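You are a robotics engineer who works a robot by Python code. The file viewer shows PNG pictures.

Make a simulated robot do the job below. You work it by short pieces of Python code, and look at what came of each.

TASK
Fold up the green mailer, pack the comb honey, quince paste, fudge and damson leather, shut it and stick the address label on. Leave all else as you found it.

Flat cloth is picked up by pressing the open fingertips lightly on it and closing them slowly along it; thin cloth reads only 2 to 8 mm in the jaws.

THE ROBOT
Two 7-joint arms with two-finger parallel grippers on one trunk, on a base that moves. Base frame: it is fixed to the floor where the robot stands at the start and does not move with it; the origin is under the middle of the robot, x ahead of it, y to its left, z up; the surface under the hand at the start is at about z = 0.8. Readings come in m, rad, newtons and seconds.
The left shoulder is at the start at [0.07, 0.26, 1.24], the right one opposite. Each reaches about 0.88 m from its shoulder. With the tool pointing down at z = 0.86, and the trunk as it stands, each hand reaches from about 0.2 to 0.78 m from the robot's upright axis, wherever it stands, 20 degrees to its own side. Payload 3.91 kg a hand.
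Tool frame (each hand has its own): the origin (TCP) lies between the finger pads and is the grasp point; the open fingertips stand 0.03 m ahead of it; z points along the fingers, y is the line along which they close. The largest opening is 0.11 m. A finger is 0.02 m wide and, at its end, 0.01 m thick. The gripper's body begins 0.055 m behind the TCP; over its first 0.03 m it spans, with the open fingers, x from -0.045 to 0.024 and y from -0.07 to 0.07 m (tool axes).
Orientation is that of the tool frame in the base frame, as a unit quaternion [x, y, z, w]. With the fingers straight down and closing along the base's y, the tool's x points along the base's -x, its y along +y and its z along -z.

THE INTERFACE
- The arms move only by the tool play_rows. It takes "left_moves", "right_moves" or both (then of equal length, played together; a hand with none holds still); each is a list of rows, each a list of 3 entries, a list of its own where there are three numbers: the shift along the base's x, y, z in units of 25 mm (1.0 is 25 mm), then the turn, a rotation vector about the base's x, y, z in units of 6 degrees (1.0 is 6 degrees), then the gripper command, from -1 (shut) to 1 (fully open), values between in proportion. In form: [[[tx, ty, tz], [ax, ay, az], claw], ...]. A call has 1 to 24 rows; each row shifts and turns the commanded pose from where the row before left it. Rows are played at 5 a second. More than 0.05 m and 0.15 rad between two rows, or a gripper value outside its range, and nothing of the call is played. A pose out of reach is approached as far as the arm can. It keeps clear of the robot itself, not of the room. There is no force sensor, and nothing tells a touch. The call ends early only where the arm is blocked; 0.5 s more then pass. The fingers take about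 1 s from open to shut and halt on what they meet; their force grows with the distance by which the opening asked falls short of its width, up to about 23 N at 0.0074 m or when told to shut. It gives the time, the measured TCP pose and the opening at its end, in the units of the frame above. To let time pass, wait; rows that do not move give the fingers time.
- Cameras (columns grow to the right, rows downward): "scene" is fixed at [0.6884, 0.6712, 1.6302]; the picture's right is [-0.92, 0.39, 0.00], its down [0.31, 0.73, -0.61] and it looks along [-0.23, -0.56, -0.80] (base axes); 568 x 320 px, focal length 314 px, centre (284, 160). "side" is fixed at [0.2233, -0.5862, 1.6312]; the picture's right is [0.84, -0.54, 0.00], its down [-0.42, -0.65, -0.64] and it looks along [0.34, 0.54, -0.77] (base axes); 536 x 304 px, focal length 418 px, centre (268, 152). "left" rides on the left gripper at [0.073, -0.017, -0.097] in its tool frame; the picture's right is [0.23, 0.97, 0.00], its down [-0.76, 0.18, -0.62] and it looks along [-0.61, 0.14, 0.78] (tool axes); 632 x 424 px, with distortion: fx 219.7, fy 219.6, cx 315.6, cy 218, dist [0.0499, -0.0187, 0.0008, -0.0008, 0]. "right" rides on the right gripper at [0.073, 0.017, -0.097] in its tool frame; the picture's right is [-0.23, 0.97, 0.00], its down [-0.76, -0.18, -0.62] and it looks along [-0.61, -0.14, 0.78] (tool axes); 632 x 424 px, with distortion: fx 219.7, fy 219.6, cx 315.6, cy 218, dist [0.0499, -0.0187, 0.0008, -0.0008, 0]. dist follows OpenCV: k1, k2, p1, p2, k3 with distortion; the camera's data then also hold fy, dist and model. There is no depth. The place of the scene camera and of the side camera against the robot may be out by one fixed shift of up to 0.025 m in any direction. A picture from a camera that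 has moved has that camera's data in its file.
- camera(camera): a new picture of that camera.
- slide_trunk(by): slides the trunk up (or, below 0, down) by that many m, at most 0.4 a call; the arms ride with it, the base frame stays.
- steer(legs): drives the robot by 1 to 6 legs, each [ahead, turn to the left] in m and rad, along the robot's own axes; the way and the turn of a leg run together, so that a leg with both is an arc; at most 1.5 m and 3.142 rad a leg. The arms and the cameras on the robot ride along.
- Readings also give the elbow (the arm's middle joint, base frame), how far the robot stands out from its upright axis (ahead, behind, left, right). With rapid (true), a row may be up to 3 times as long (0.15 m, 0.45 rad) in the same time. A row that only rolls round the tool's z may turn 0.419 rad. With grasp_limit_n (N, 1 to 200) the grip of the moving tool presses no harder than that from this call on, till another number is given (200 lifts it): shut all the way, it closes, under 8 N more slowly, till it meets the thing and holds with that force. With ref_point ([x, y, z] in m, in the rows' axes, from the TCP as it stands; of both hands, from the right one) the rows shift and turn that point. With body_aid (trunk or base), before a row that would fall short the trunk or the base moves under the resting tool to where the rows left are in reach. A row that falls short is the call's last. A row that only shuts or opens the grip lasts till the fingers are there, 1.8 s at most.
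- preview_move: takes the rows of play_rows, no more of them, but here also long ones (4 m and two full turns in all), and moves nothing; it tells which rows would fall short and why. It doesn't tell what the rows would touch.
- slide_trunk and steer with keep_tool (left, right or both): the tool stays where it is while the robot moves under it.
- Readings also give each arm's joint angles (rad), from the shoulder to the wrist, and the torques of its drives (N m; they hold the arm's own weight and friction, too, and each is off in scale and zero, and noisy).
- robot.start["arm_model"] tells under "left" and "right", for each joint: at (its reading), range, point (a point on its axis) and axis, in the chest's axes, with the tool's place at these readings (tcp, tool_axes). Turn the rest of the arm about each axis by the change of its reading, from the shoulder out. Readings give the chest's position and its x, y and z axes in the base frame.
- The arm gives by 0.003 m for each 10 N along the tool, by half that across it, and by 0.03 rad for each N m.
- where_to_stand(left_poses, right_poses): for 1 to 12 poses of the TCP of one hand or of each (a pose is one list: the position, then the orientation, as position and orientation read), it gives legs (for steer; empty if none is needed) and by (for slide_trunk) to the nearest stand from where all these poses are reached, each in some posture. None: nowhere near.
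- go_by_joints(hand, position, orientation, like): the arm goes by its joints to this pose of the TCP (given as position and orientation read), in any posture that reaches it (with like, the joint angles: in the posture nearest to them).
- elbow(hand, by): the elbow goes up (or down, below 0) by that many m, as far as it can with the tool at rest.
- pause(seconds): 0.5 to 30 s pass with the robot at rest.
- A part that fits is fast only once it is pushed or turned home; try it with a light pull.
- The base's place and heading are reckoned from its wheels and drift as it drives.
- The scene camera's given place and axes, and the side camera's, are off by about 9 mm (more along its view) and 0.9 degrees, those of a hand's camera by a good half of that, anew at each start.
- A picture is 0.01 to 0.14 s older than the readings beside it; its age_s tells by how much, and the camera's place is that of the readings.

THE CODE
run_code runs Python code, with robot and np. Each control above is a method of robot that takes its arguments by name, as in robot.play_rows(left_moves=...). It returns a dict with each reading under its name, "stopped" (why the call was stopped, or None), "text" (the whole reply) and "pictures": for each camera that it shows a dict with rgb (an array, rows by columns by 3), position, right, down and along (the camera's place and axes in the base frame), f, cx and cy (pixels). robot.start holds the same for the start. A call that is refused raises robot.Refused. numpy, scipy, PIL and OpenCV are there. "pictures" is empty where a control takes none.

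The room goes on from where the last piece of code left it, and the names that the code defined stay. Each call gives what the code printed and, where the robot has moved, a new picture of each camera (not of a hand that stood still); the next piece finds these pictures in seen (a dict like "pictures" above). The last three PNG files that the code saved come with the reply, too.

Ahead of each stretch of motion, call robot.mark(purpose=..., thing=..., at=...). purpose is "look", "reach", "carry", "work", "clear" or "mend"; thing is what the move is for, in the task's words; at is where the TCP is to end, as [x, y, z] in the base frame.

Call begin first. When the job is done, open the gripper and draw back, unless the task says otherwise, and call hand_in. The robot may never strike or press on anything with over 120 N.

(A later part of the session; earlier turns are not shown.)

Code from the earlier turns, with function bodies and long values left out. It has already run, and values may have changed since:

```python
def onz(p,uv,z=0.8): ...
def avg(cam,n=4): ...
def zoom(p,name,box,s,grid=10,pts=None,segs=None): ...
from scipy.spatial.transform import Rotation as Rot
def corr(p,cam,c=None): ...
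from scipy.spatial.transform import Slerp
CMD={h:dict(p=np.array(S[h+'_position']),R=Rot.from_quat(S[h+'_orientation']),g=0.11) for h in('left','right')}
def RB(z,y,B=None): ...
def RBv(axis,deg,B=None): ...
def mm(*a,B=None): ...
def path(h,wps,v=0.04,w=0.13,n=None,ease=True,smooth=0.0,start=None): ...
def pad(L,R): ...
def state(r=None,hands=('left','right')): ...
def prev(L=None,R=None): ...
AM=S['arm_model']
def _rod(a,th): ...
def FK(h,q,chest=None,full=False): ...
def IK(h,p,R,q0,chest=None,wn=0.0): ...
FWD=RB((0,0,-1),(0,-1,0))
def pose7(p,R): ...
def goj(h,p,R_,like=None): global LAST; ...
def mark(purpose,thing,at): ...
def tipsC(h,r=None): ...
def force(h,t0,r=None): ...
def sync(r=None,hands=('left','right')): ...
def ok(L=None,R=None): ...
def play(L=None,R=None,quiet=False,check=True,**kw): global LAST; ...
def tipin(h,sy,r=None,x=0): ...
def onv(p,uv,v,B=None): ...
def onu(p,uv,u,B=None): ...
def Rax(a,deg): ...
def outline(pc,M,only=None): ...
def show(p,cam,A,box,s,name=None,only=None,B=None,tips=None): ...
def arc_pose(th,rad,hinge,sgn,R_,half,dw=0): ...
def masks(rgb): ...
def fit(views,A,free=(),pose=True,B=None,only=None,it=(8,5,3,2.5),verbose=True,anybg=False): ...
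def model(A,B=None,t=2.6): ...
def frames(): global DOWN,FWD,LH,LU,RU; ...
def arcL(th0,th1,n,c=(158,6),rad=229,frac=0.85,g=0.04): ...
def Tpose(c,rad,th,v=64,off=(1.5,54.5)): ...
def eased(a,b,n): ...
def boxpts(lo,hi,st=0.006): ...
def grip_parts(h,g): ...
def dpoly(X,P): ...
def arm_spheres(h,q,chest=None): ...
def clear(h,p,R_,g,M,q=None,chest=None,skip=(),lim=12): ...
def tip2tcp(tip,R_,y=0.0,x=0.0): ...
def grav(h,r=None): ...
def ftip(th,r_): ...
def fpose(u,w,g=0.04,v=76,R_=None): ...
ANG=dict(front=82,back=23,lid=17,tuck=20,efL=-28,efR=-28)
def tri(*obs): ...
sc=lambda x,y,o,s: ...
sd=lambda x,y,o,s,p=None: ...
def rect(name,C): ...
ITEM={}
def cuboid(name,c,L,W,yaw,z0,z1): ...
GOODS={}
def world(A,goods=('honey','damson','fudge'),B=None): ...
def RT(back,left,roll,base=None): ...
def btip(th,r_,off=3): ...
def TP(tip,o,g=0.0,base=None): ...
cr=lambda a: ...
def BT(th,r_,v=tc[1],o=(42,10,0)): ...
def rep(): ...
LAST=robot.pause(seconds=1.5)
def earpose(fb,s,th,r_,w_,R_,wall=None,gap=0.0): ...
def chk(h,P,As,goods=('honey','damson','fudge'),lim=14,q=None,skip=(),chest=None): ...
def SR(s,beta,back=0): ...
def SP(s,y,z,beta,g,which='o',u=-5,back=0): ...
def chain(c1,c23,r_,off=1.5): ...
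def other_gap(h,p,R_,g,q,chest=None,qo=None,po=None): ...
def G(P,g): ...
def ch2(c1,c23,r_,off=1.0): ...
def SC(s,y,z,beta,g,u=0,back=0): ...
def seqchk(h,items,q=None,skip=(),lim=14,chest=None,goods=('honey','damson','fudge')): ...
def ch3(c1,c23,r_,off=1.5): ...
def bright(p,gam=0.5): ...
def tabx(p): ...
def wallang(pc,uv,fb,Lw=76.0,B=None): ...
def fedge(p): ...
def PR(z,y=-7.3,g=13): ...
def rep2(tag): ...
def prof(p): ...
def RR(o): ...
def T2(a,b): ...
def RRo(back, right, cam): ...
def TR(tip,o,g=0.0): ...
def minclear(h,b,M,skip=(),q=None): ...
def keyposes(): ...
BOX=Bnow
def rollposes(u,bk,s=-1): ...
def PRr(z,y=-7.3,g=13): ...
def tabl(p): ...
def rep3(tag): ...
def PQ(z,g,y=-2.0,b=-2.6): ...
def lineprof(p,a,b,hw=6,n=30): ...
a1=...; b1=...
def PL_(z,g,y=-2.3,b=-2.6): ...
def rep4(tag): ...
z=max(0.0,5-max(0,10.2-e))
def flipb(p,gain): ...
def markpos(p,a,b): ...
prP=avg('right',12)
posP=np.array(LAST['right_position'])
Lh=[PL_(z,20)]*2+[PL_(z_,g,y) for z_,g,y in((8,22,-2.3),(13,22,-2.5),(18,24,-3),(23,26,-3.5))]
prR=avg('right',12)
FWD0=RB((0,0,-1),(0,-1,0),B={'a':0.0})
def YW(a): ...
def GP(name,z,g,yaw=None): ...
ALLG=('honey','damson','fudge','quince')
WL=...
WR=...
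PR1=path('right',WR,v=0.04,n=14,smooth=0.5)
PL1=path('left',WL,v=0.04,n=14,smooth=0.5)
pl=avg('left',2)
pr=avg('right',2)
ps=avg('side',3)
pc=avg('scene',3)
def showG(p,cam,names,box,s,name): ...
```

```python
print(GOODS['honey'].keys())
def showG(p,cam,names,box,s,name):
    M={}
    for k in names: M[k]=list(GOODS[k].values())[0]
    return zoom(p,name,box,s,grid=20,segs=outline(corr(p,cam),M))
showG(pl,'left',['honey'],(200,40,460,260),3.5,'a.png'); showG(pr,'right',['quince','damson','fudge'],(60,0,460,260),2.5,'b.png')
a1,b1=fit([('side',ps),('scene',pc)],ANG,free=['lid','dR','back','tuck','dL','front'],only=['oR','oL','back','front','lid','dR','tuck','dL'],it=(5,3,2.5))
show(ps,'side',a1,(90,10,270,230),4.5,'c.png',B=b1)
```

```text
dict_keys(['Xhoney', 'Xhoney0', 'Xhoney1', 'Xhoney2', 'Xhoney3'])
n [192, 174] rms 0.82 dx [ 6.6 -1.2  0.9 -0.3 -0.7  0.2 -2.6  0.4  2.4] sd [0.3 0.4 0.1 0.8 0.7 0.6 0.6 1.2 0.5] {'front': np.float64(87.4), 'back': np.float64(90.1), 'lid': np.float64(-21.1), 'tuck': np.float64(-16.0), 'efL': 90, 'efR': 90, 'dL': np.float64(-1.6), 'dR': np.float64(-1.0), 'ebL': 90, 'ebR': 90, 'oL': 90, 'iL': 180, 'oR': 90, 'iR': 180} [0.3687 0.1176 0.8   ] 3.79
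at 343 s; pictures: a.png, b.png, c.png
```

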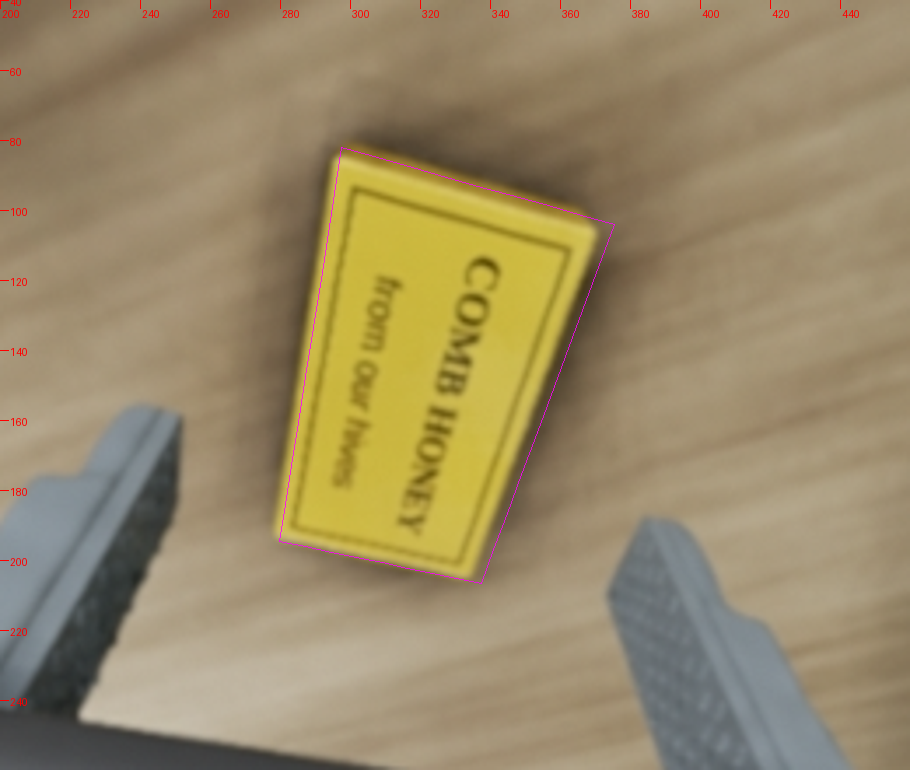

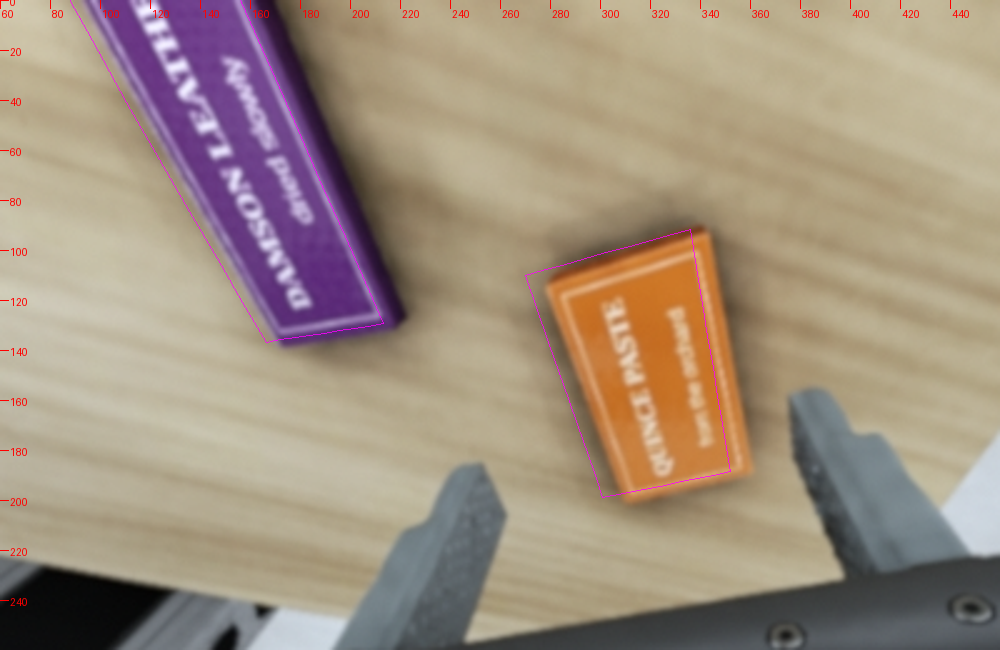

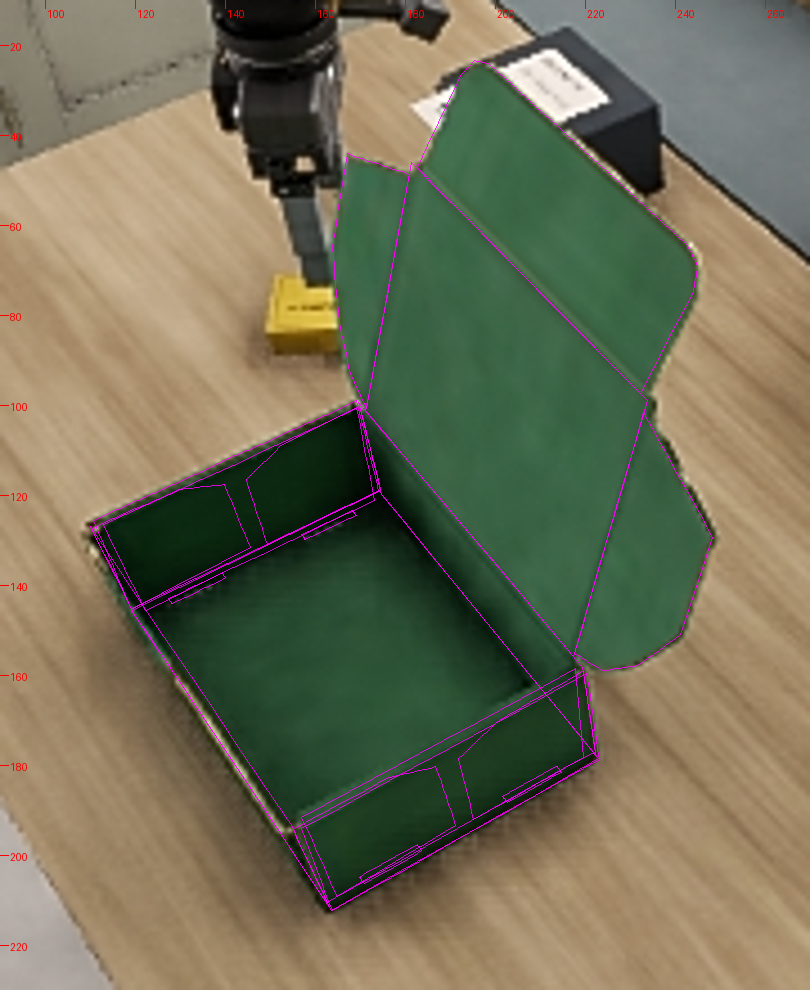

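```python
BOX.update(b1); frames(); ANG.update(a1); ANG['front']=85.5
def setitem(name,p,cam,uv):
    pcx=corr(p,cam); z=ITEM[name]['c'][2]; X=np.array([onz(pcx,q,z) for q in uv])  # far-left, far-right, near-right, near-left
    d=(X[0]+X[1]-X[2]-X[3])/2; w=(X[1]+X[2]-X[0]-X[3])/2
    print(name,'shift',((X.mean(0)-ITEM[name]['c'])*1000).round(1),'L,W',np.linalg.norm(d).round(4),np.linalg.norm(w).round(4),'yaw',np.degrees(np.arctan2(d[1],d[0])).round(1))
    ITEM[name].update(c=X.mean(0),yaw=np.arctan2(d[1],d[0])); I=ITEM[name]; GOODS[name]=cuboid('X'+name,I['c'],I['L'],I['W'],I['yaw'],0.8,z)
setitem('honey',pl,'left',[(295,83),(372,103),(335,206),(278,194)])
setitem('quince',pr,'right',[(278,114),(344,93),(361,189),(309,201)])
ITEM['damson']['c']=ITEM['damson']['c']+np.array([0.001,-0.003,0])
def BP(u,v,w,g,back=0):
    R_=RBv((0,1,0),back)*FWD; return (tip2tcp(mm(u,v,w),R_),R_,g/1000)
gh=GP('honey',0.8035,84); gq=GP('quince',0.8035,80)
WLc=[G(GP('honey',0.85,0),0),(np.array([0.40,0.345,0.945]),YW(-15),0),BP(-8,95,112,0),BP(-5,47,95,0),BP(-5,47,6.3,0)]
P=path('left',WLc,v=0.038,smooth=0.6,start=G(gh,0)); print(len(P))
q=chk('left',[(a,b,0.058) for a,b,c in P],ANG,('damson','fudge','quince'),lim=25)
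WRc=[G(GP('quince',0.85,0),0),(np.array([0.385,-0.25,0.945]),YW(22),0),BP(-8,-100,112,0),BP(-5,-45,95,0),BP(-5,-45,6.3,0)]
P=path('right',WRc,v=0.04,smooth=0.6,start=G(gq,0)); print(len(P))
q=chk('right',[(a,b,0.054) for a,b,c in P],ANG,('damson','fudge'),lim=25)
```

```text
honey shift [1. 2. 0.] L,W 0.0947 0.0574 yaw -28.2
quince shift [ 1.2 -7.4  0. ] L,W 0.0879 0.0548 yaw 36.7
13
0 [141. 281.  22.] [ 1.43  0.85 -2.03  1.57 -1.   -0.09 -1.35] 0.0 [(22, 'f+', 'table'), (22, 'f-', 'table')]
1 [131. 276.  54.] [ 1.52  0.88 -2.07  1.68 -1.04 -0.09 -1.26] 0.0 []
2 [105. 260.  75.] [ 1.59  0.9  -2.1   1.84 -1.06 -0.12 -1.07] 0.0 [(19, 'body', 'dL')]
3 [ 77. 243.  94.] [ 1.64  0.91 -2.13  2.   -1.09 -0.16 -0.87] 0.0 []
4 [ 51. 224. 111.] [ 1.7   0.89 -2.16  2.14 -1.11 -0.19 -0.66] 0.0 []
5 [ 33. 193. 114.] [ 1.7   0.81 -2.17  2.22 -1.11 -0.22 -0.42] 0.0 []
6 [ 18. 158. 113.] [ 1.69  0.7  -2.17  2.28 -1.1  -0.26 -0.18] 0.1 [(23, 'cam', 'dL')]
7 [  4. 123. 113.] [ 1.68  0.58 -2.18  2.32 -1.09 -0.28  0.06] 0.1 []
8 [ -6.  88. 109.] [ 1.67  0.45 -2.18  2.32 -1.08 -0.3   0.26] 0.1 []
9 [-6. 56. 95.] [ 1.63  0.35 -2.17  2.26 -1.07 -0.3   0.31] 0.0 []
10 [-5. 47. 63.] [ 1.54  0.33 -2.16  2.18 -1.07 -0.35  0.26] 0.0 [(21, 'cam', 'lid')]
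11 [-5. 47. 25.] [ 1.43  0.34 -2.15  2.08 -1.07 -0.41  0.17] 0.0 [(8, 'cam', 'lid'), (23, 'f+', 'base'), (23, 'f-', 'base'), (25, 'f+', 'table'), (25, 'f-', 'table')]
12 [-5. 47.  6.] [ 1.38  0.35 -2.14  2.03 -1.06 -0.44  0.12] 0.0 [(1, 'cam', 'lid'), (4, 'f+', 'base'), (4, 'f-', 'base'), (6, 'f+', 'table'), (6, 'f-', 'table'), (18, 'body', 'iL'), (21, 'body', 'efL'), (22, 'body', 'oL'), (25, 'body', 'ebL')]
17
0 [   8. -521.   23.] [ 1.4   0.99 -2.03  1.87 -1.01 -0.26 -1.38] 0.0 [(23, 'f+', 'table'), (23, 'f-', 'table')]
1 [   6. -508.   54.] [ 1.5   0.98 -2.08  1.97 -1.05 -0.24 -1.26] 0.0 []
2 [   3. -474.   70.] [ 1.56  0.91 -2.11  2.06 -1.08 -0.25 -1.05] 0.0 []
3 [  -1. -438.   85.] [ 1.61  0.82 -2.14  2.14 -1.09 -0.26 -0.83] 0.0 []
4 [  -5. -402.  101.] [ 1.65  0.72 -2.16  2.2  -1.09 -0.25 -0.6 ] 0.0 []
5 [  -8. -365.  113.] [ 1.69  0.6  -2.17  2.25 -1.09 -0.24 -0.39] 0.0 []
6 [  -8. -326.  115.] [ 1.7   0.47 -2.16  2.25 -1.07 -0.23 -0.22] 0.0 []
7 [  -8. -287.  114.] [ 1.7   0.35 -2.15  2.22 -1.06 -0.22 -0.07] 0.0 []
8 [  -8. -248.  114.] [ 1.7   0.23 -2.14  2.19 -1.05 -0.2   0.06] 0.0 []
9 [  -8. -209.  113.] [ 1.7   0.11 -2.13  2.13 -1.04 -0.16  0.17] 0.0 []
10 [  -8. -169.  113.] [ 1.69  0.01 -2.1   2.06 -1.04 -0.13  0.27] 0.0 []
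11 [  -8. -130.  112.] [ 1.68 -0.08 -2.07  1.98 -1.06 -0.09  0.34] 0.0 []
12 [ -7. -92. 108.] [ 1.64 -0.17 -2.02  1.87 -1.1  -0.06  0.37] 0.1 []
13 [ -6. -57.  96.] [ 1.58 -0.24 -1.99  1.74 -1.15 -0.06  0.33] 0.1 []
14 [ -5. -45.  65.] [ 1.48 -0.26 -1.99  1.64 -1.18 -0.11  0.26] 0.1 [(22, 'cam', 'lid')]
15 [ -5. -45.  26.] [ 1.37 -0.26 -2.    1.55 -1.18 -0.19  0.17] 0.1 [(8, 'cam', 'lid'), (23, 'f+', 'base'), (23, 'f-', 'base')]
16 [ -5. -45.   6.] [ 1.31 -0.25 -2.    1.49 -1.19 -0.22  0.12] 0.1 [(1, 'cam', 'lid'), (4, 'f+', 'base'), (4, 'f-', 'base'), (6, 'f+', 'table'), (6, 'f-', 'table'), (19, 'body', 'iR'), (22, 'body', 'efR'), (24, 'body', 'oR')]
at 343 s; pictures: none, as the robot has not moved
```

```python
TB=-7
def YT(a,back=TB): return Rot.from_rotvec([0,0,np.radians(a)])*Rot.from_rotvec([0,np.radians(back),0])*FWD0
def GP(name,z,g,yaw=None,back=TB):
    I=ITEM[name]; a=(np.degrees(I['yaw'])+90)%180-90 if yaw is None else yaw
    R_=YT(a,back); return (tip2tcp([I['c'][0],I['c'][1],z],R_),R_,g/1000)
gh=GP('honey',0.8045,84); gq=GP('quince',0.8045,80)
Lh=path('left',[GP('honey',0.83,84),gh],n=5,smooth=0.2); Rr=path('right',[GP('quince',0.83,80),gq],n=5,smooth=0.2)
mark('reach','comb honey',gh[0])
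play(L=Lh,R=Rr,quiet=True)
r=play(L=[G(gh,0)],R=[G(gq,0)],grasp_limit_n=12)
assert 0.052<LAST['left_gripper_width']<0.062 and 0.049<LAST['right_gripper_width']<0.059
UP=-6
WLc=[G(GP('honey',0.85,0),0),(np.array([0.40,0.35,0.945]),YT(-15),0),BP(-8,95,113,0,TB),BP(UP,47,95,0,TB),BP(UP,47,20,0,TB)]
Lh=path('left',WLc,v=0.038,smooth=0.6)+[BP(UP,47,11,0,TB),BP(UP,47,7.2,0,TB)]
wait=BP(-8,-235,113,0,TB)
Rr=path('right',[G(GP('quince',0.85,0),0),(np.array([0.39,-0.28,0.94]),YT(24),0),wait],n=len(Lh),smooth=0.6)
mark('carry','comb honey',Lh[-1][0])
r=play(L=Lh,R=Rr)
```

```text
every row is in reach
every row is in reach
t 348.0
left B [136.5 283.7  34.7] errB [-1.1  0.5  0.4] rot [ 0.53 -0.5   0.33] w 57.8 q [ 1.44  0.9  -2.15  1.64 -0.77 -0.16 -1.36] elb [0.32 0.54 1.25]
right B [   5.6 -522.9   33.4] errB [ 1.   0.1 -0.9] rot [ 0.71  0.42 -0.22] w 54.7 q [ 1.4   1.05 -2.14  1.88 -0.76 -0.29 -1.49] elb [ 0.28 -0.57  1.25]
every row is in reach
t 351.5
left B [-9.2 48.  39.1] errB [0.5 1.  2.1] rot [ 0.79 -0.14  0.16] w 57.8 q [ 1.36  0.3  -2.17  2.1  -1.12 -0.61  0.26] elb [0.43 0.35 1.2 ]
right B [ -10.5 -234.4  143.4] errB [1.2 0.6 0.6] rot [ 0.71  0.1  -0.3 ] w 54.7 q [ 1.6   0.21 -2.03  2.25 -1.23 -0.37  0.36] elb [ 0.45 -0.31  1.3 ]
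at 351 s; pictures: scene, right, left, side
```

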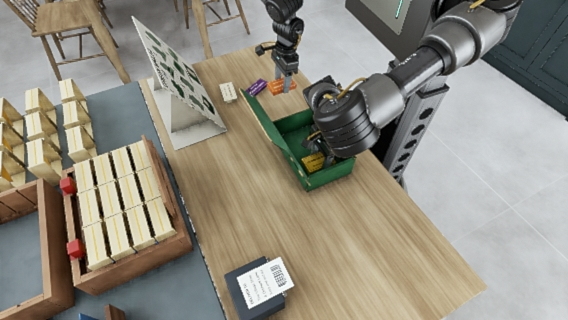

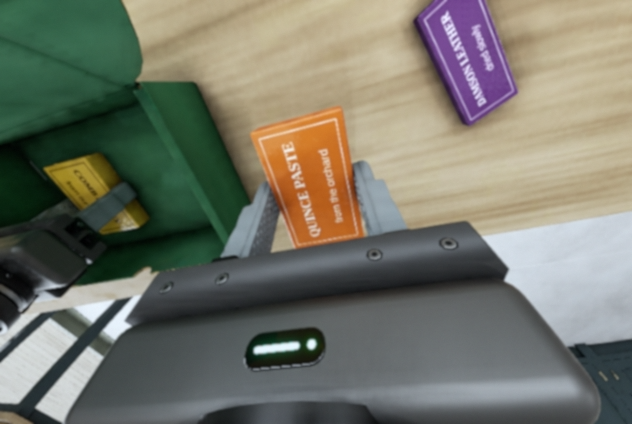

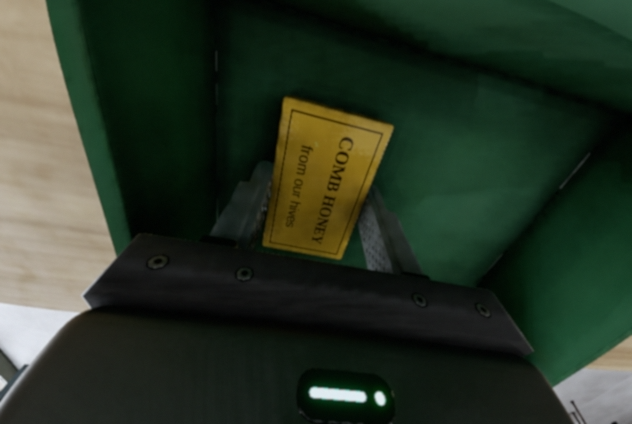

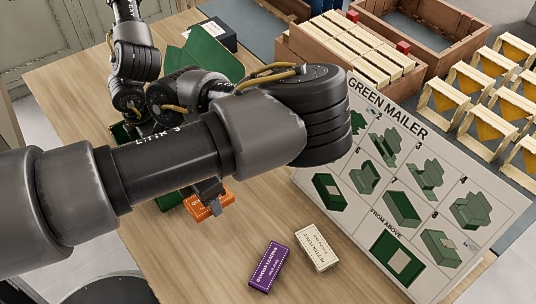

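```python
HU,HW=81.0,78.6
def lidf(phi=None):
    ph=np.radians(ANG['back']+ANG['lid'] if phi is None else phi)
    return np.array([HU,0,HW]),np.array([np.cos(ph),0,np.sin(ph)]),np.array([-np.sin(ph),0,np.cos(ph)])
EV=np.array([0,1.,0])
def TK(s,th,vt,g,d=42,dl=20,phi=None):
    """side pinch on the tuck: tips at |v|=vt, d from the crease"""
    H,es,en=lidf(phi); t=np.radians(th); et=es*np.cos(t)+en*np.sin(t); de=np.radians(dl)
    z=-s*EV*np.cos(de)-et*np.sin(de); x=et*np.cos(de)-s*EV*np.sin(de); R_=RB(z,np.cross(z,x))
    tip=H+159*es+d*et+s*EV*82-z*(vt-82)/np.cos(de)
    return (tip2tcp(mm(*tip),R_),R_,g/1000)
def DF(s,y,n,gam,g,s0=95,rho=20,phi=None):
    """front finger's pad-side tip edge at y (outward of the lid's side crease), n (in front of the lid)"""
    H,es,en=lidf(phi); ga=np.radians(gam); ro=np.radians(rho)
    t=-s*EV*np.cos(ga)+en*np.sin(ga); c=s*EV*np.sin(ga)+en*np.cos(ga)
    z=t*np.cos(ro)-es*np.sin(ro); x=es*np.cos(ro)+t*np.sin(ro); R_=RB(z,np.cross(z,x))
    tip=H+s0*es+s*EV*(114+y)+n*en-c*g/2
    return (tip2tcp(mm(*tip),R_),R_,g/1000)
q0=LAST['left_joint angles']
for dl in(10,20,30):
    print('dl',dl); q=q0
    for th in(-16,-16,15,45,75,100):
        P_=TK(1,th,82,3,dl=dl); q,e,m,el=IK('left',P_[0],P_[1],q)
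        print(th,q.round(2),round(e*1000,1),round(m,2),el.round(2),[c for c in clear('left',*P_,world(dict(ANG,tuck=th),()),q,lim=20) if not(c[1][0]=='f' and c[1]!='flange' and c[2]=='tuck')])
for rho in(10,25):
    print('rho',rho); q=q0
    for th,y,n,gam,g in[(0,52,-14,20,50),(45,38,34,20,55),(90,1.5,50,15,55),(135,-34,37,12,40),(165,-48,15,5,18)]:
        P_=DF(1,y,n,gam,g,rho=rho); q,e,m,el=IK('left',P_[0],P_[1],q)
        print(th,q.round(2),round(e*1000,1),round(m,2),el.round(2),clear('left',*P_,world(dict(ANG,tuck=45,dL=th),()),q,lim=20))
print(AM['left']['range'],AM['right']['range'])
```

```text
dl 10
-16 [ 1.13  0.99 -1.45  1.54 -0.39  0.98 -1.59] 0.0 0.97 [0.28 0.56 1.2 ] []
-16 [ 1.13  0.99 -1.45  1.54 -0.39  0.98 -1.59] 0.0 0.97 [0.28 0.56 1.2 ] []
15 [ 1.11  1.09 -1.46  1.73 -0.29  0.81 -2.04] 0.0 0.78 [0.25 0.58 1.21] []
45 [ 1.28  1.16 -1.83  1.87  0.04  0.68 -2.47] 0.0 0.53 [0.24 0.6  1.24] []
75 [ 1.48  1.12 -2.3   1.92  0.44  0.6  -2.94] 0.2 0.06 [0.25 0.59 1.26] []
100 [ 1.4   0.9  -2.57  1.64  1.08  0.73 -3.  ] 40.9 0.0 [0.31 0.55 1.23] [(11, 'body', 'dL')]
dl 20
-16 [ 1.33  0.94 -1.63  1.49 -0.54  1.02 -1.66] 0.0 0.93 [0.31 0.55 1.24] []
-16 [ 1.33  0.94 -1.63  1.49 -0.54  1.02 -1.66] 0.0 0.93 [0.31 0.55 1.24] []
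15 [ 1.27  1.09 -1.53  1.77 -0.47  0.71 -2.06] 0.0 0.74 [0.26 0.58 1.24] []
45 [ 1.34  1.2  -1.77  1.98 -0.16  0.48 -2.48] 0.0 0.52 [0.23 0.6  1.26] []
75 [ 1.52  1.19 -2.29  2.06  0.32  0.35 -3.  ] 0.4 0.0 [0.23 0.6  1.27] []
100 [ 1.4   0.94 -2.57  1.71  1.05  0.61 -3.  ] 62.2 0.0 [0.3  0.56 1.23] []
dl 30
-16 [ 1.51  0.86 -1.8   1.43 -0.68  1.06 -1.75] 0.0 0.77 [0.34 0.53 1.28] []
-16 [ 1.51  0.86 -1.8   1.43 -0.68  1.06 -1.75] 0.0 0.77 [0.34 0.53 1.28] []
15 [ 1.44  1.06 -1.63  1.81 -0.6   0.62 -2.04] 0.0 0.71 [0.28 0.58 1.27] []
45 [ 1.34  1.22 -1.64  2.08 -0.36  0.27 -2.44] 0.0 0.43 [0.22 0.61 1.26] []
75 [ 1.69  1.18 -2.46  2.2   0.33  0.08 -3.  ] 3.4 0.0 [0.23 0.6  1.29] []
100 [ 1.44  0.99 -2.57  1.83  0.95  0.45 -3.  ] 83.0 0.0 [0.29 0.57 1.25] []
rho 10
0 [ 1.11  0.74 -1.89  0.86  0.03  1.7  -1.91] 0.1 0.31 [0.33 0.49 1.16] [(7, 'f+', 'dL')]
45 [ 1.18  0.87 -1.91  1.19 -0.21  1.5  -2.12] 0.0 0.5 [0.31 0.53 1.19] [(0, 'f+', 'dL')]
90 [ 1.1   0.94 -1.72  1.4  -0.34  1.26 -2.15] 0.0 0.75 [0.29 0.55 1.18] [(0, 'f+', 'dL'), (3, 'f-', 'lid'), (7, 'f-', 'dL')]
135 [ 1.04  0.92 -1.64  1.46 -0.33  1.12 -2.09] 0.0 0.88 [0.29 0.54 1.17] [(1, 'f+', 'dL'), (2, 'f-', 'lid'), (11, 'f-', 'dL')]
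165 [ 0.97  0.95 -1.54  1.54 -0.3   0.96 -2.03] 0.0 0.97 [0.27 0.55 1.16] [(1, 'f+', 'dL'), (3, 'f-', 'lid'), (8, 'f-', 'dL'), (10, 'f+', 'lid')]
rho 25
0 [ 1.38  0.7  -2.2   0.98 -0.38  1.54 -2.32] 0.0 0.37 [0.37 0.48 1.22] [(6, 'f+', 'dL')]
45 [ 1.41  0.82 -2.08  1.26 -0.6   1.35 -2.43] 0.0 0.49 [0.34 0.52 1.24] [(0, 'f+', 'dL')]
90 [ 1.32  0.92 -1.86  1.46 -0.61  1.1  -2.29] 0.0 0.71 [0.31 0.54 1.23] [(0, 'f+', 'dL'), (2, 'f-', 'lid'), (7, 'f-', 'dL')]
135 [ 1.26  0.9  -1.76  1.52 -0.58  0.98 -2.19] 0.0 0.81 [0.31 0.54 1.21] [(0, 'f+', 'dL'), (2, 'f-', 'lid'), (11, 'f-', 'dL')]
165 [ 1.2   0.93 -1.67  1.59 -0.54  0.83 -2.08] 0.0 0.9 [0.3  0.55 1.21] [(1, 'f+', 'dL'), (3, 'f-', 'lid'), (8, 'f-', 'dL'), (10, 'f+', 'lid'), (18, 'body', 'dL'), (18, 'body', 'lid')]
[[-1.15192, 2.96706], [-0.40143, 2.56563], [-2.56563, 2.56563], [0.03491, 2.51327], [-1.46608, 1.46608], [-2.00713, 2.00713], [-3.00197, 3.00197]] [[-1.15192, 2.96706], [-0.40143, 2.56563], [-2.56563, 2.56563], [0.03491, 2.51327], [-1.46608, 1.46608], [-2.00713, 2.00713], [-3.00197, 3.00197]]
at 351 s; pictures: none, as the robot has not moved
```

```python
FL=Rot.from_rotvec([0,0,np.pi])
def flip(P): return (P[0],P[1]*FL,P[2])
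for h,s_ in(('left',1),('right',-1)):
    q0=LAST[h+'_joint angles']
    for dl in(12,25):
        print(h,'dl',dl); q=q0
        for th in(100,75,45,15,-16):
            P_=flip(TK(s_,th,82,3,dl=dl)); q,e,m,el=IK(h,P_[0],P_[1],q)
            print(th,q.round(2),round(e*1000,1),round(m,2),el.round(2),[c for c in clear(h,*P_,world(dict(ANG,tuck=th),()),q,lim=25) if not(c[1] in('f+','f-') and c[2]=='tuck')])
    for rho in(25,):
        print(h,'rho',rho)
        for th,y,n,gam,g in[(0,52,-14,20,50),(45,38,34,20,55),(90,1.5,50,15,55),(135,-34,37,12,40),(165,-48,15,5,18)]:
            P_=flip(DF(s_,y,n,gam,g,rho=rho)); q,e,m,el=IK(h,P_[0],P_[1],q)
            print(th,q.round(2),round(e*1000,1),round(m,2),el.round(2),clear(h,*P_,world(dict(ANG,tuck=45,**{'dL' if s_>0 else 'dR':th}),()),q,lim=25))
```

```text
left dl 12
100 [ 0.65  1.18 -1.24  1.93  0.    0.6  -0.43] 0.0 0.59 [0.18 0.6  1.17] []
75 [ 0.44  1.11 -0.74  1.95 -0.42  0.55 -0.04] 0.0 0.57 [0.17 0.59 1.14] []
45 [ 0.76  1.13 -1.02  1.88 -0.44  0.62  0.53] 0.0 0.63 [0.21 0.59 1.18] []
15 [ 1.07  1.09 -1.36  1.73 -0.4   0.78  1.06] 0.0 0.78 [0.25 0.58 1.21] []
-16 [ 1.17  0.98 -1.48  1.53 -0.42  0.99  1.54] 0.0 0.98 [0.29 0.56 1.21] []
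left dl 25
100 [ 0.72  1.24 -1.46  2.09  0.24  0.29 -0.44] 0.0 0.42 [0.17 0.61 1.19] []
75 [ 0.63  1.25 -1.07  2.14 -0.19  0.22  0.05] 0.0 0.38 [0.17 0.61 1.19] []
45 [ 0.86  1.18 -1.03  2.03 -0.56  0.35  0.61] 0.0 0.49 [0.21 0.6  1.2 ] []
15 [ 1.34  1.08 -1.55  1.79 -0.55  0.66  1.08] 0.0 0.72 [0.27 0.58 1.25] []
-16 [ 1.43  0.9  -1.72  1.46 -0.61  1.04  1.44] 0.0 0.85 [0.32 0.54 1.26] []
left rho 25
0 [ 1.38  0.68 -2.19  0.95 -0.5   1.55  0.72] 0.0 0.38 [0.37 0.48 1.22] [(6, 'f-', 'dL')]
45 [ 1.38  0.81 -2.    1.22 -0.79  1.34  0.57] 0.0 0.56 [0.34 0.51 1.23] [(0, 'f-', 'dL'), (23, 'f+', 'dL'), (23, 'f+', 'lid')]
90 [ 1.29  0.91 -1.8   1.45 -0.68  1.1   0.81] 0.0 0.77 [0.31 0.54 1.22] [(0, 'f-', 'dL'), (2, 'f+', 'lid'), (7, 'f+', 'dL')]
135 [ 1.24  0.9  -1.72  1.52 -0.62  0.97  0.93] 0.0 0.85 [0.31 0.54 1.21] [(0, 'f-', 'dL'), (2, 'f+', 'lid'), (11, 'f+', 'dL'), (23, 'body', 'lid')]
165 [ 1.18  0.93 -1.64  1.59 -0.57  0.82  1.05] 0.0 0.9 [0.3  0.55 1.2 ] [(1, 'f-', 'dL'), (3, 'f+', 'lid'), (8, 'f+', 'dL'), (10, 'f-', 'lid'), (15, 'body', 'lid'), (18, 'body', 'dL'), (18, 'body', 'tuck')]
right dl 12
100 [ 0.79  0.62 -1.29  1.88 -0.18  0.18 -0.48] 0.0 0.63 [ 0.31 -0.45  1.08] []
75 [ 0.81  0.59 -1.15  1.9  -0.4   0.13 -0.01] 0.0 0.61 [ 0.32 -0.45  1.08] []
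45 [ 0.97  0.58 -1.23  1.82 -0.46  0.23  0.59] 0.0 0.69 [ 0.35 -0.44  1.12] []
15 [ 1.15  0.55 -1.43  1.66 -0.39  0.44  1.16] 0.0 0.85 [ 0.38 -0.43  1.17] []
-16 [ 1.2   0.47 -1.5   1.45 -0.37  0.69  1.66] 0.0 0.87 [ 0.4  -0.4   1.17] []
right dl 25
100 [ 0.79  0.64 -1.42  2.04  0.05 -0.16 -0.52] 0.0 0.48 [ 0.3  -0.46  1.08] []
75 [ 0.73  0.56 -1.02  2.06 -0.52 -0.25  0.03] 0.0 0.45 [ 0.3  -0.44  1.06] []
45 [ 1.11  0.58 -1.3   1.94 -0.56 -0.03  0.74] 0.0 0.57 [ 0.37 -0.44  1.16] []
15 [ 1.35  0.52 -1.56  1.69 -0.5   0.36  1.26] 0.0 0.82 [ 0.41 -0.42  1.22] []
-16 [ 1.38  0.39 -1.64  1.35 -0.5   0.79  1.65] 0.0 0.79 [ 0.42 -0.37  1.23] []
right rho 25
0 [ 1.3   0.28 -1.92  0.91 -0.57  1.29  0.9 ] 0.0 0.65 [ 0.43 -0.33  1.19] [(6, 'f+', 'dR'), (24, 'J6', 'card')]
45 [ 1.28  0.4  -1.78  1.22 -0.61  1.06  0.95] 0.0 0.78 [ 0.41 -0.38  1.19] [(0, 'f+', 'dR'), (23, 'f-', 'lid'), (23, 'f-', 'dR')]
90 [ 1.24  0.43 -1.69  1.39 -0.56  0.84  1.09] 0.0 0.84 [ 0.4  -0.39  1.18] [(0, 'f+', 'dR'), (2, 'f-', 'lid'), (7, 'f-', 'dR')]
135 [ 1.21  0.39 -1.66  1.4  -0.53  0.74  1.15] 0.0 0.79 [ 0.41 -0.37  1.17] [(0, 'f+', 'dR'), (2, 'f-', 'lid'), (11, 'f-', 'dR'), (23, 'body', 'lid')]
165 [ 1.19  0.4  -1.62  1.46 -0.51  0.58  1.23] 0.0 0.8 [ 0.4  -0.38  1.16] [(1, 'f+', 'dR'), (3, 'f-', 'lid'), (8, 'f-', 'dR'), (10, 'f+', 'lid'), (15, 'body', 'lid'), (18, 'body', 'dR'), (18, 'body', 'tuck')]
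at 351 s; pictures: none, as the robot has not moved
```

```python
def setgood(name,u,v,w0,h):
    I=ITEM[name]; c=mm(u,v,w0+h); I.update(c=c,yaw=BOX['a']); GOODS[name]=cuboid('X'+name,c,I['L'],I['W'],I['yaw'],0.8+w0/1000,c[2])
setgood('honey',UP,48,3,22)
DLT=15
pre=flip(TK(1,-16,140,44,dl=DLT))
a_=BP(-10,62,105,70,TB)
sl=Slerp([0,1],Rot.concatenate([a_[1],pre[1]]))
print(np.degrees((pre[1]*a_[1].inv()).magnitude()))
def TPw(tip,R_,g): return (tip2tcp(mm(*tip),R_),R_,g/1000)
WL=[BP(UP,47,45,70,TB),a_,TPw((5,130,160),sl(0.27),60),TPw((70,185,225),sl(0.62),50),pre]
Lh=[BP(UP,47,6.2,70,TB)]*3+path('left',WL,v=0.04,w=0.14,smooth=0.7,start=BP(UP,47,6.2,70,TB)); print(len(Lh))
WR=[BP(-8,-100,113,0,TB),BP(UP,-45,95,0,TB),BP(UP,-45,20,0,TB)]
Rr=path('right',WR,v=0.032,smooth=0.6)+[BP(UP,-45,11,0,TB),BP(UP,-45,5.8,0,TB)]
Rr=[(CMD['right']['p'],CMD['right']['R'],0.0)]*6+Rr; print(len(Rr))
def both(Lh,Rr,A=None,goods=ALLG,gl=None,gr=None,lim=18):
    A=A or ANG; Lh,Rr=pad(Lh,Rr); ql=LAST['left_joint angles']; qr=LAST['right_joint angles']; M=world(A,goods)
    for i,(a,b) in enumerate(zip(Lh,Rr)):
        a=(a[0],a[1],gl or a[2]); b=(b[0],b[1],gr or b[2])
        ql,e1,m1,_=IK('left',a[0],a[1],ql); qr,e2,m2,_=IK('right',b[0],b[1],qr)
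        print(i,round(m1,2),round(m2,2),round(max(e1,e2)*1000),'gap',other_gap('left',*a,ql,None,qr,b),'L',clear('left',*a,M,ql,lim=lim)[:4],'R',clear('right',*b,M,qr,lim=lim)[:4])
both(Lh,Rr,goods=('fudge','damson'),gr=0.055)
```

```text
137.9500552207102
24
18
0 0.37 0.26 0 gap 145 L [(2, 'f+', 'base'), (2, 'f-', 'base'), (4, 'f+', 'table'), (4, 'f-', 'table')] R []
1 0.37 0.26 0 gap 145 L [(2, 'f+', 'base'), (2, 'f-', 'base'), (4, 'f+', 'table'), (4, 'f-', 'table')] R []
2 0.37 0.26 0 gap 145 L [(2, 'f+', 'base'), (2, 'f-', 'base'), (4, 'f+', 'table'), (4, 'f-', 'table')] R []
3 0.36 0.26 0 gap 145 L [] R []
4 0.25 0.26 0 gap 145 L [] R []
5 0.16 0.26 0 gap 151 L [] R []
6 0.16 0.28 0 gap 156 L [] R []
7 0.19 0.33 0 gap 154 L [] R []
8 0.23 0.34 0 gap 150 L [] R []
9 0.29 0.28 0 gap 142 L [] R []
10 0.36 0.21 0 gap 135 L [] R []
11 0.44 0.16 0 gap 123 L [] R []
12 0.45 0.11 0 gap 117 L [] R []
13 0.45 0.11 0 gap 131 L [] R []
14 0.45 0.12 0 gap 155 L [] R []
15 0.44 0.12 0 gap 170 L [] R [(16, 'f+', 'base'), (16, 'f-', 'base')]
16 0.45 0.13 0 gap 178 L [] R [(7, 'f+', 'base'), (7, 'f-', 'base'), (9, 'f+', 'table'), (9, 'f-', 'table')]
17 0.49 0.13 0 gap 180 L [] R [(2, 'f+', 'base'), (2, 'f-', 'base'), (4, 'f+', 'table'), (4, 'f-', 'table')]
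18 0.53 0.13 0 gap 174 L [] R [(2, 'f+', 'base'), (2, 'f-', 'base'), (4, 'f+', 'table'), (4, 'f-', 'table')]
19 0.59 0.13 0 gap 169 L [] R [(2, 'f+', 'base'), (2, 'f-', 'base'), (4, 'f+', 'table'), (4, 'f-', 'table')]
20 0.67 0.13 0 gap 166 L [] R [(2, 'f+', 'base'), (2, 'f-', 'base'), (4, 'f+', 'table'), (4, 'f-', 'table')]
21 0.77 0.13 0 gap 166 L [] R [(2, 'f+', 'base'), (2, 'f-', 'base'), (4, 'f+', 'table'), (4, 'f-', 'table')]
22 0.83 0.13 0 gap 169 L [] R [(2, 'f+', 'base'), (2, 'f-', 'base'), (4, 'f+', 'table'), (4, 'f-', 'table')]
23 0.84 0.13 0 gap 171 L [] R [(2, 'f+', 'base'), (2, 'f-', 'base'), (4, 'f+', 'table'), (4, 'f-', 'table')]
at 351 s; pictures: none, as the robot has not moved
```

```python
print(max((b[1]*a[1].inv()).magnitude() for a,b in zip(Lh,Lh[1:])))
mark('carry','quince paste',Rr[-1][0])
r=play(L=Lh,R=Rr)
print(tipin('right',1),tipin('right',-1))
```

```text
0.13801989864811195
every row is in reach
t 356.6
left B [177.7 169.2 278.9] errB [ 0.4  0.3 -0.3] rot [-0.04  0.78 -0.38] w 44.1 q [ 1.2   0.96 -1.33  1.32 -0.95  1.13  1.18] elb [0.3  0.55 1.22]
right B [ -8.9 -45.2  36.4] errB [ 0.8 -0.2  0.8] rot [ 0.8  -0.25 -0.18] w 54.7 q [ 1.35 -0.29 -2.09  1.59 -1.13 -0.34  0.26] elb [ 0.42 -0.13  1.21]
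[ -5.15234677 -72.13858101   6.25865716] [ -4.97990137 -17.44424727   7.02685005]
at 357 s; pictures: scene, right, left, side
```

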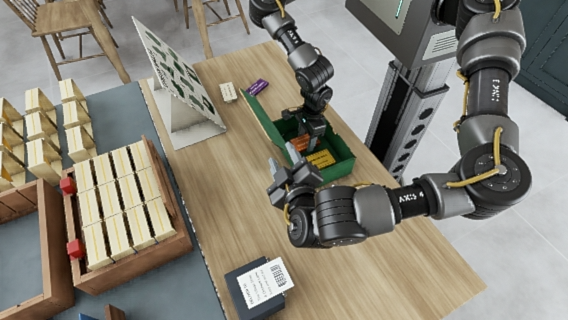

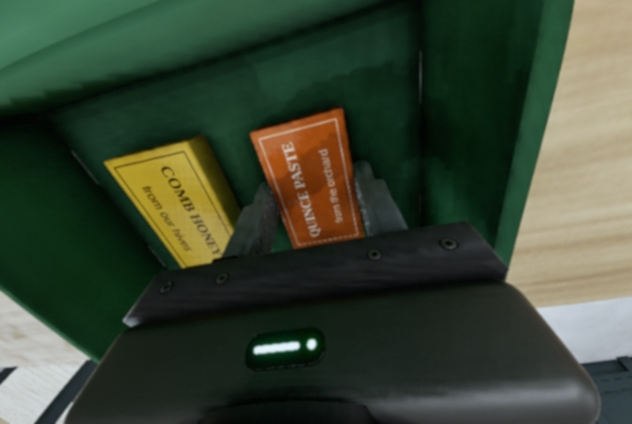

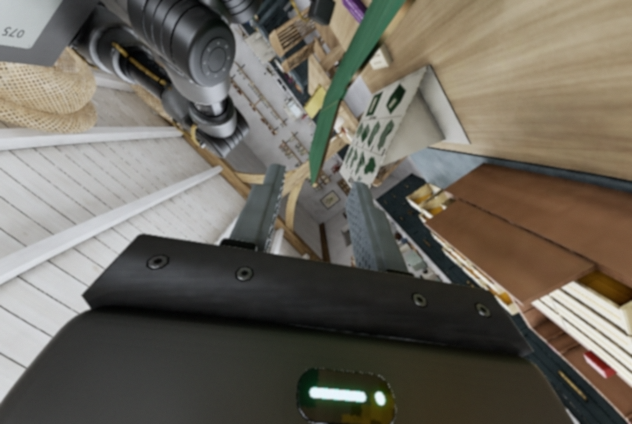

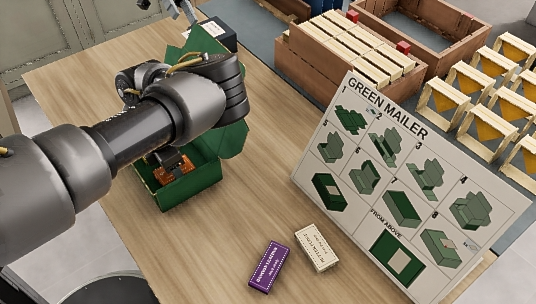

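```python
setgood('quince',-5,-45,3,19)
o=BP(UP,-45,6.2,67,TB)
WR=[BP(UP,-45,50,67,TB),(BP(-10,-65,108,70,TB)[0],YT(10),0.07),(np.array([0.41,-0.10,0.945]),YT(45),0.075),GP('fudge',0.86,78)]
Rr=[o]*3+path('right',WR,v=0.042,w=0.14,smooth=0.6,start=o); print(len(Rr),max((b[1]*a[1].inv()).magnitude() for a,b in zip(Rr,Rr[1:])))
q=chk('right',Rr[3:]+[GP('fudge',0.8045,78)],ANG,ALLG,lim=25)
print(prev(R=path('right',[BP(UP,-45,60,0,TB),BP(UP,48,60,0,TB),BP(UP,48,29,0,TB),BP(UP,48,50,0,TB),BP(0,1,50,0,TB),BP(0,1,-5,0,TB)],n=20))['text'])
```

```text
17 0.13229225259740737
0 [ -6. -45.  26.] [ 1.36 -0.28 -2.02  1.62 -1.22 -0.34  0.28] 0.1 [(7, 'f-', 'Xquince'), (7, 'f-', 'Xquince2'), (7, 'f+', 'Xquince0'), (7, 'f+', 'Xquince'), (22, 'f+', 'base'), (22, 'f-', 'base'), (23, 'f-', 'Xhoney0'), (23, 'f-', 'Xhoney'), (24, 'f+', 'table'), (24, 'f-', 'table')]
1 [ -7. -50.  65.] [ 1.48 -0.28 -2.02  1.74 -1.21 -0.27  0.35] 0.1 [(22, 'f+', 'iR')]
2 [ -8. -65.  98.] [ 1.59 -0.25 -2.01  1.86 -1.18 -0.22  0.36] 0.1 [(23, 'f+', 'iR')]
3 [ -3. -93. 109.] [ 1.65 -0.18 -2.04  1.96 -1.12 -0.22  0.23] 0.1 []
4 [   6. -126.  111.] [ 1.67 -0.08 -2.07  2.02 -1.07 -0.24  0.05] 0.0 []
5 [  15. -159.  112.] [ 1.68  0.03 -2.1   2.07 -1.04 -0.26 -0.15] 0.0 []
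6 [  23. -192.  114.] [ 1.68  0.14 -2.1   2.1  -1.02 -0.27 -0.37] 0.0 []
7 [  35. -225.  112.] [ 1.66  0.26 -2.1   2.1  -1.01 -0.26 -0.63] 0.0 []
8 [  54. -257.  103.] [ 1.63  0.37 -2.09  2.04 -1.   -0.24 -0.92] 0.0 []
9 [  74. -290.   94.] [ 1.6   0.47 -2.07  1.96 -0.99 -0.2  -1.2 ] 0.0 []
10 [  93. -322.   84.] [ 1.57  0.54 -2.05  1.87 -0.98 -0.15 -1.48] 0.0 []
11 [ 113. -355.   74.] [ 1.55  0.59 -2.04  1.76 -0.98 -0.08 -1.75] 0.0 []
12 [ 133. -388.   65.] [ 1.52  0.62 -2.03  1.63 -0.97 -0.01 -2.02] 0.0 []
13 [ 143. -404.   60.] [ 1.51  0.63 -2.03  1.56 -0.97  0.03 -2.15] 0.0 []
14 [ 143. -404.    4.] [ 1.37  0.6  -1.99  1.43 -0.93 -0.02 -2.24] 0.0 [(3, 'f+', 'table'), (3, 'f-', 'table'), (14, 'f+', 'Xfudge2'), (14, 'f-', 'Xfudge0'), (14, 'f+', 'Xfudge'), (14, 'f-', 'Xfudge'), (14, 'f-', 'Xdamson2'), (14, 'f-', 'Xdamson3'), (15, 'f-', 'Xdamson')]
right hand would fall short: row 9, 10 (row 9: joint 2, 5 at its end (1 is at the shoulder); short by 0.004 m and 0.0 rad; another posture of the arm reaches the last pose; with body_aid the robot looks for a place from which the rows are in reach)
right hand would fall short: row 9, 10 (row 9: joint 2, 5 at its end (1 is at the shoulder); short by 0.004 m and 0.0 rad; another posture of the arm reaches the last pose; with body_aid the robot looks for a place from which the rows are in reach)
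at 357 s; pictures: scene, side
```

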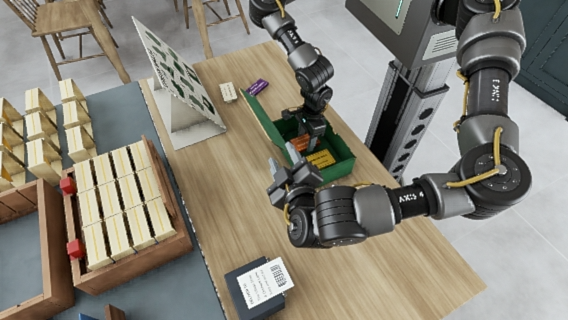

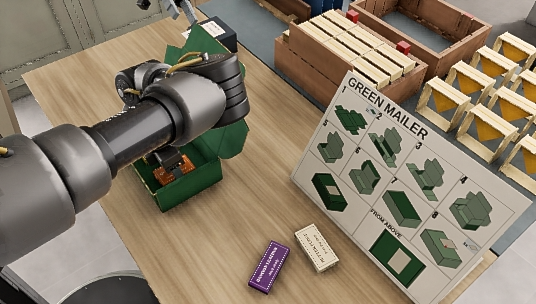

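```python
mark('reach','fudge',GP('fudge',0.8045,78)[0])
r=play(R=Rr)
pr=avg('right',2)
showG(pr,'right',['damson','fudge'],(100,0,480,260),2.6,'b.png');
```

```text
every row is in reach
t 361.2
left B [178.  168.7 278.4] errB [ 0.6 -0.3 -0.8] rot [-0.11  0.54 -0.52] w 44.1 q [ 1.2   0.97 -1.34  1.32 -0.94  1.13  1.18] elb [0.3  0.56 1.22]
right B [ 143.3 -407.3   87.9] errB [ 1.1  0.4 -1.9] rot [ 0.23  0.87 -0.12] w 77.7 q [ 1.59  0.58 -2.18  1.56 -0.87  0.09 -2.09] elb [ 0.4  -0.45  1.29]
at 361 s; pictures: scene, right, side, b.png
```

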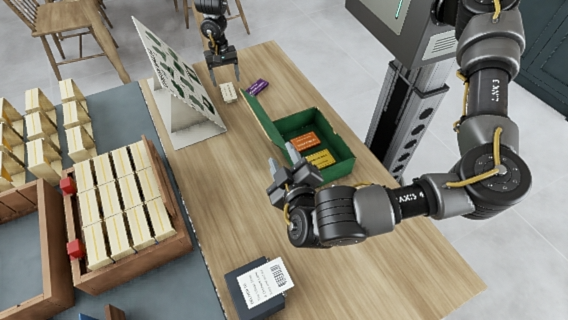

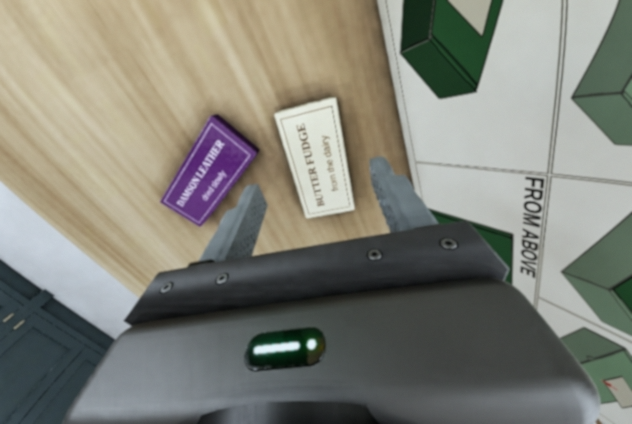

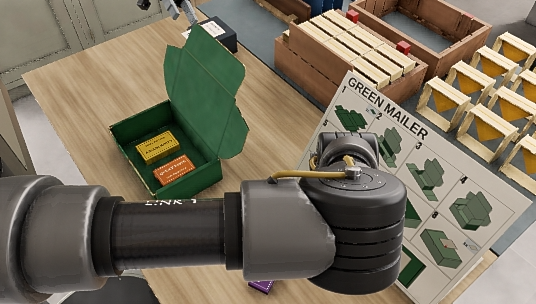

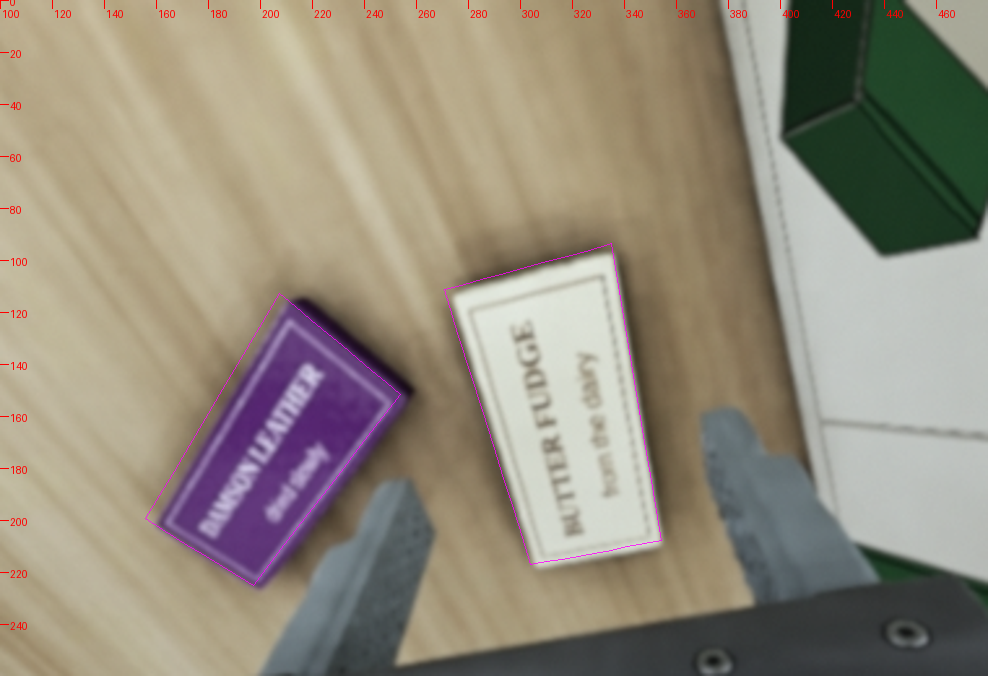

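```python
setitem('fudge',pr,'right',[(273,113),(336,96),(355,209),(305,219)])
setitem('damson',pr,'right',[(211,115),(256,153),(201,226),(160,202)])
gf=GP('fudge',0.8045,72)
Rr=path('right',[gf],n=4)
print(clear('right',*gf,world(ANG,ALLG),lim=20))
play(R=Rr,quiet=True)
r=play(R=[G(gf,0)],quiet=True); zt=tipin('right',1)[2]/2+tipin('right',-1)[2]/2; print(LAST['right_gripper_width'],zt)
assert 0.046<LAST['right_gripper_width']<0.056
wz=3+19+zt-0.8
WR=[G(GP('fudge',0.85,0),0),(np.array([0.42,-0.125,0.945]),YT(45),0),(BP(-8,-85,113,0,TB)[0],YT(10),0),BP(UP,-45,90,0,TB),BP(UP,-45,wz+14,0,TB)]
Rr=path('right',WR,v=0.04,w=0.135,smooth=0.6)+[BP(UP,-45,wz+5,0,TB),BP(UP,-45,wz,0,TB)]
print(len(Rr),max((b[1]*a[1].inv()).magnitude() for a,b in zip(Rr,Rr[1:])))
I=ITEM['fudge']; M=world(ANG,('honey','damson','quince'))
def loadclear(P,L_,W_,zt,M):
    out=[]
    X0=boxpts((-L_/2,-W_/2,-zt/1000),(L_/2,W_/2,0.012),0.008)
    for p,R_,g in P:
        Rl=R_*FWD0.inv()*Rot.from_rotvec([0,-np.radians(TB),0]); X=Rl.apply(X0)+p+R_.apply([0,0,0.03])
        out.append(min((round(dpoly(X,Q).min()*1000),k) for k,Q in M.items() if k[0]!='s'))
    return out
lc=loadclear(Rr,I['L'],I['W'],zt,M); print(lc)
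assert min(x[0] for x in lc[:-3])>=10
mark('carry','fudge',Rr[-1][0])
r=play(R=Rr); print(tipin('right',1),tipin('right',-1))
```

```text
fudge shift [ 0.5 -1.6  0. ] L,W 0.0994 0.0507 yaw 86.0
damson shift [1.1 0.7 0. ] L,W 0.1071 0.0435 yaw 30.8
[(3, 'f+', 'table'), (3, 'f-', 'table'), (11, 'f-', 'Xfudge2'), (11, 'f+', 'Xfudge0'), (11, 'f-', 'Xfudge'), (11, 'f+', 'Xfudge'), (15, 'f-', 'Xdamson0'), (15, 'f-', 'Xdamson1'), (15, 'f-', 'Xdamson')]
every row is in reach
every row is in reach
0.0495 4.117688736134162
17 0.12903423330305078
[(26, 'Xdamson'), (40, 'Xdamson'), (49, 'Xdamson'), (61, 'Xdamson'), (73, 'Xdamson'), (61, 'dR'), (46, 'dR'), (34, 'dR'), (25, 'dR'), (25, 'dR'), (31, 'iR'), (28, 'iR'), (32, 'front'), (29, 'front'), (13, 'Xquince'), (4, 'Xquince'), (1, 'Xquince')]
every row is in reach
t 368.1
left B [179.5 168.8 278.2] errB [ 2.2 -0.2 -1. ] rot [-0.11  0.54 -0.52] w 44.1 q [ 1.2   0.97 -1.34  1.32 -0.94  1.13  1.18] elb [0.3  0.56 1.22]
right B [ -8.6 -44.1  54.5] errB [ 1.1  0.9 -0.6] rot [ 1.04 -0.03 -0.17] w 49.5 q [ 1.4  -0.29 -2.06  1.64 -1.16 -0.32  0.3 ] elb [ 0.41 -0.13  1.22]
[ -4.98095148 -68.32891977  24.28089032] [ -4.83607374 -18.8372941   25.17977792]
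at 368 s; pictures: scene, right, side
```

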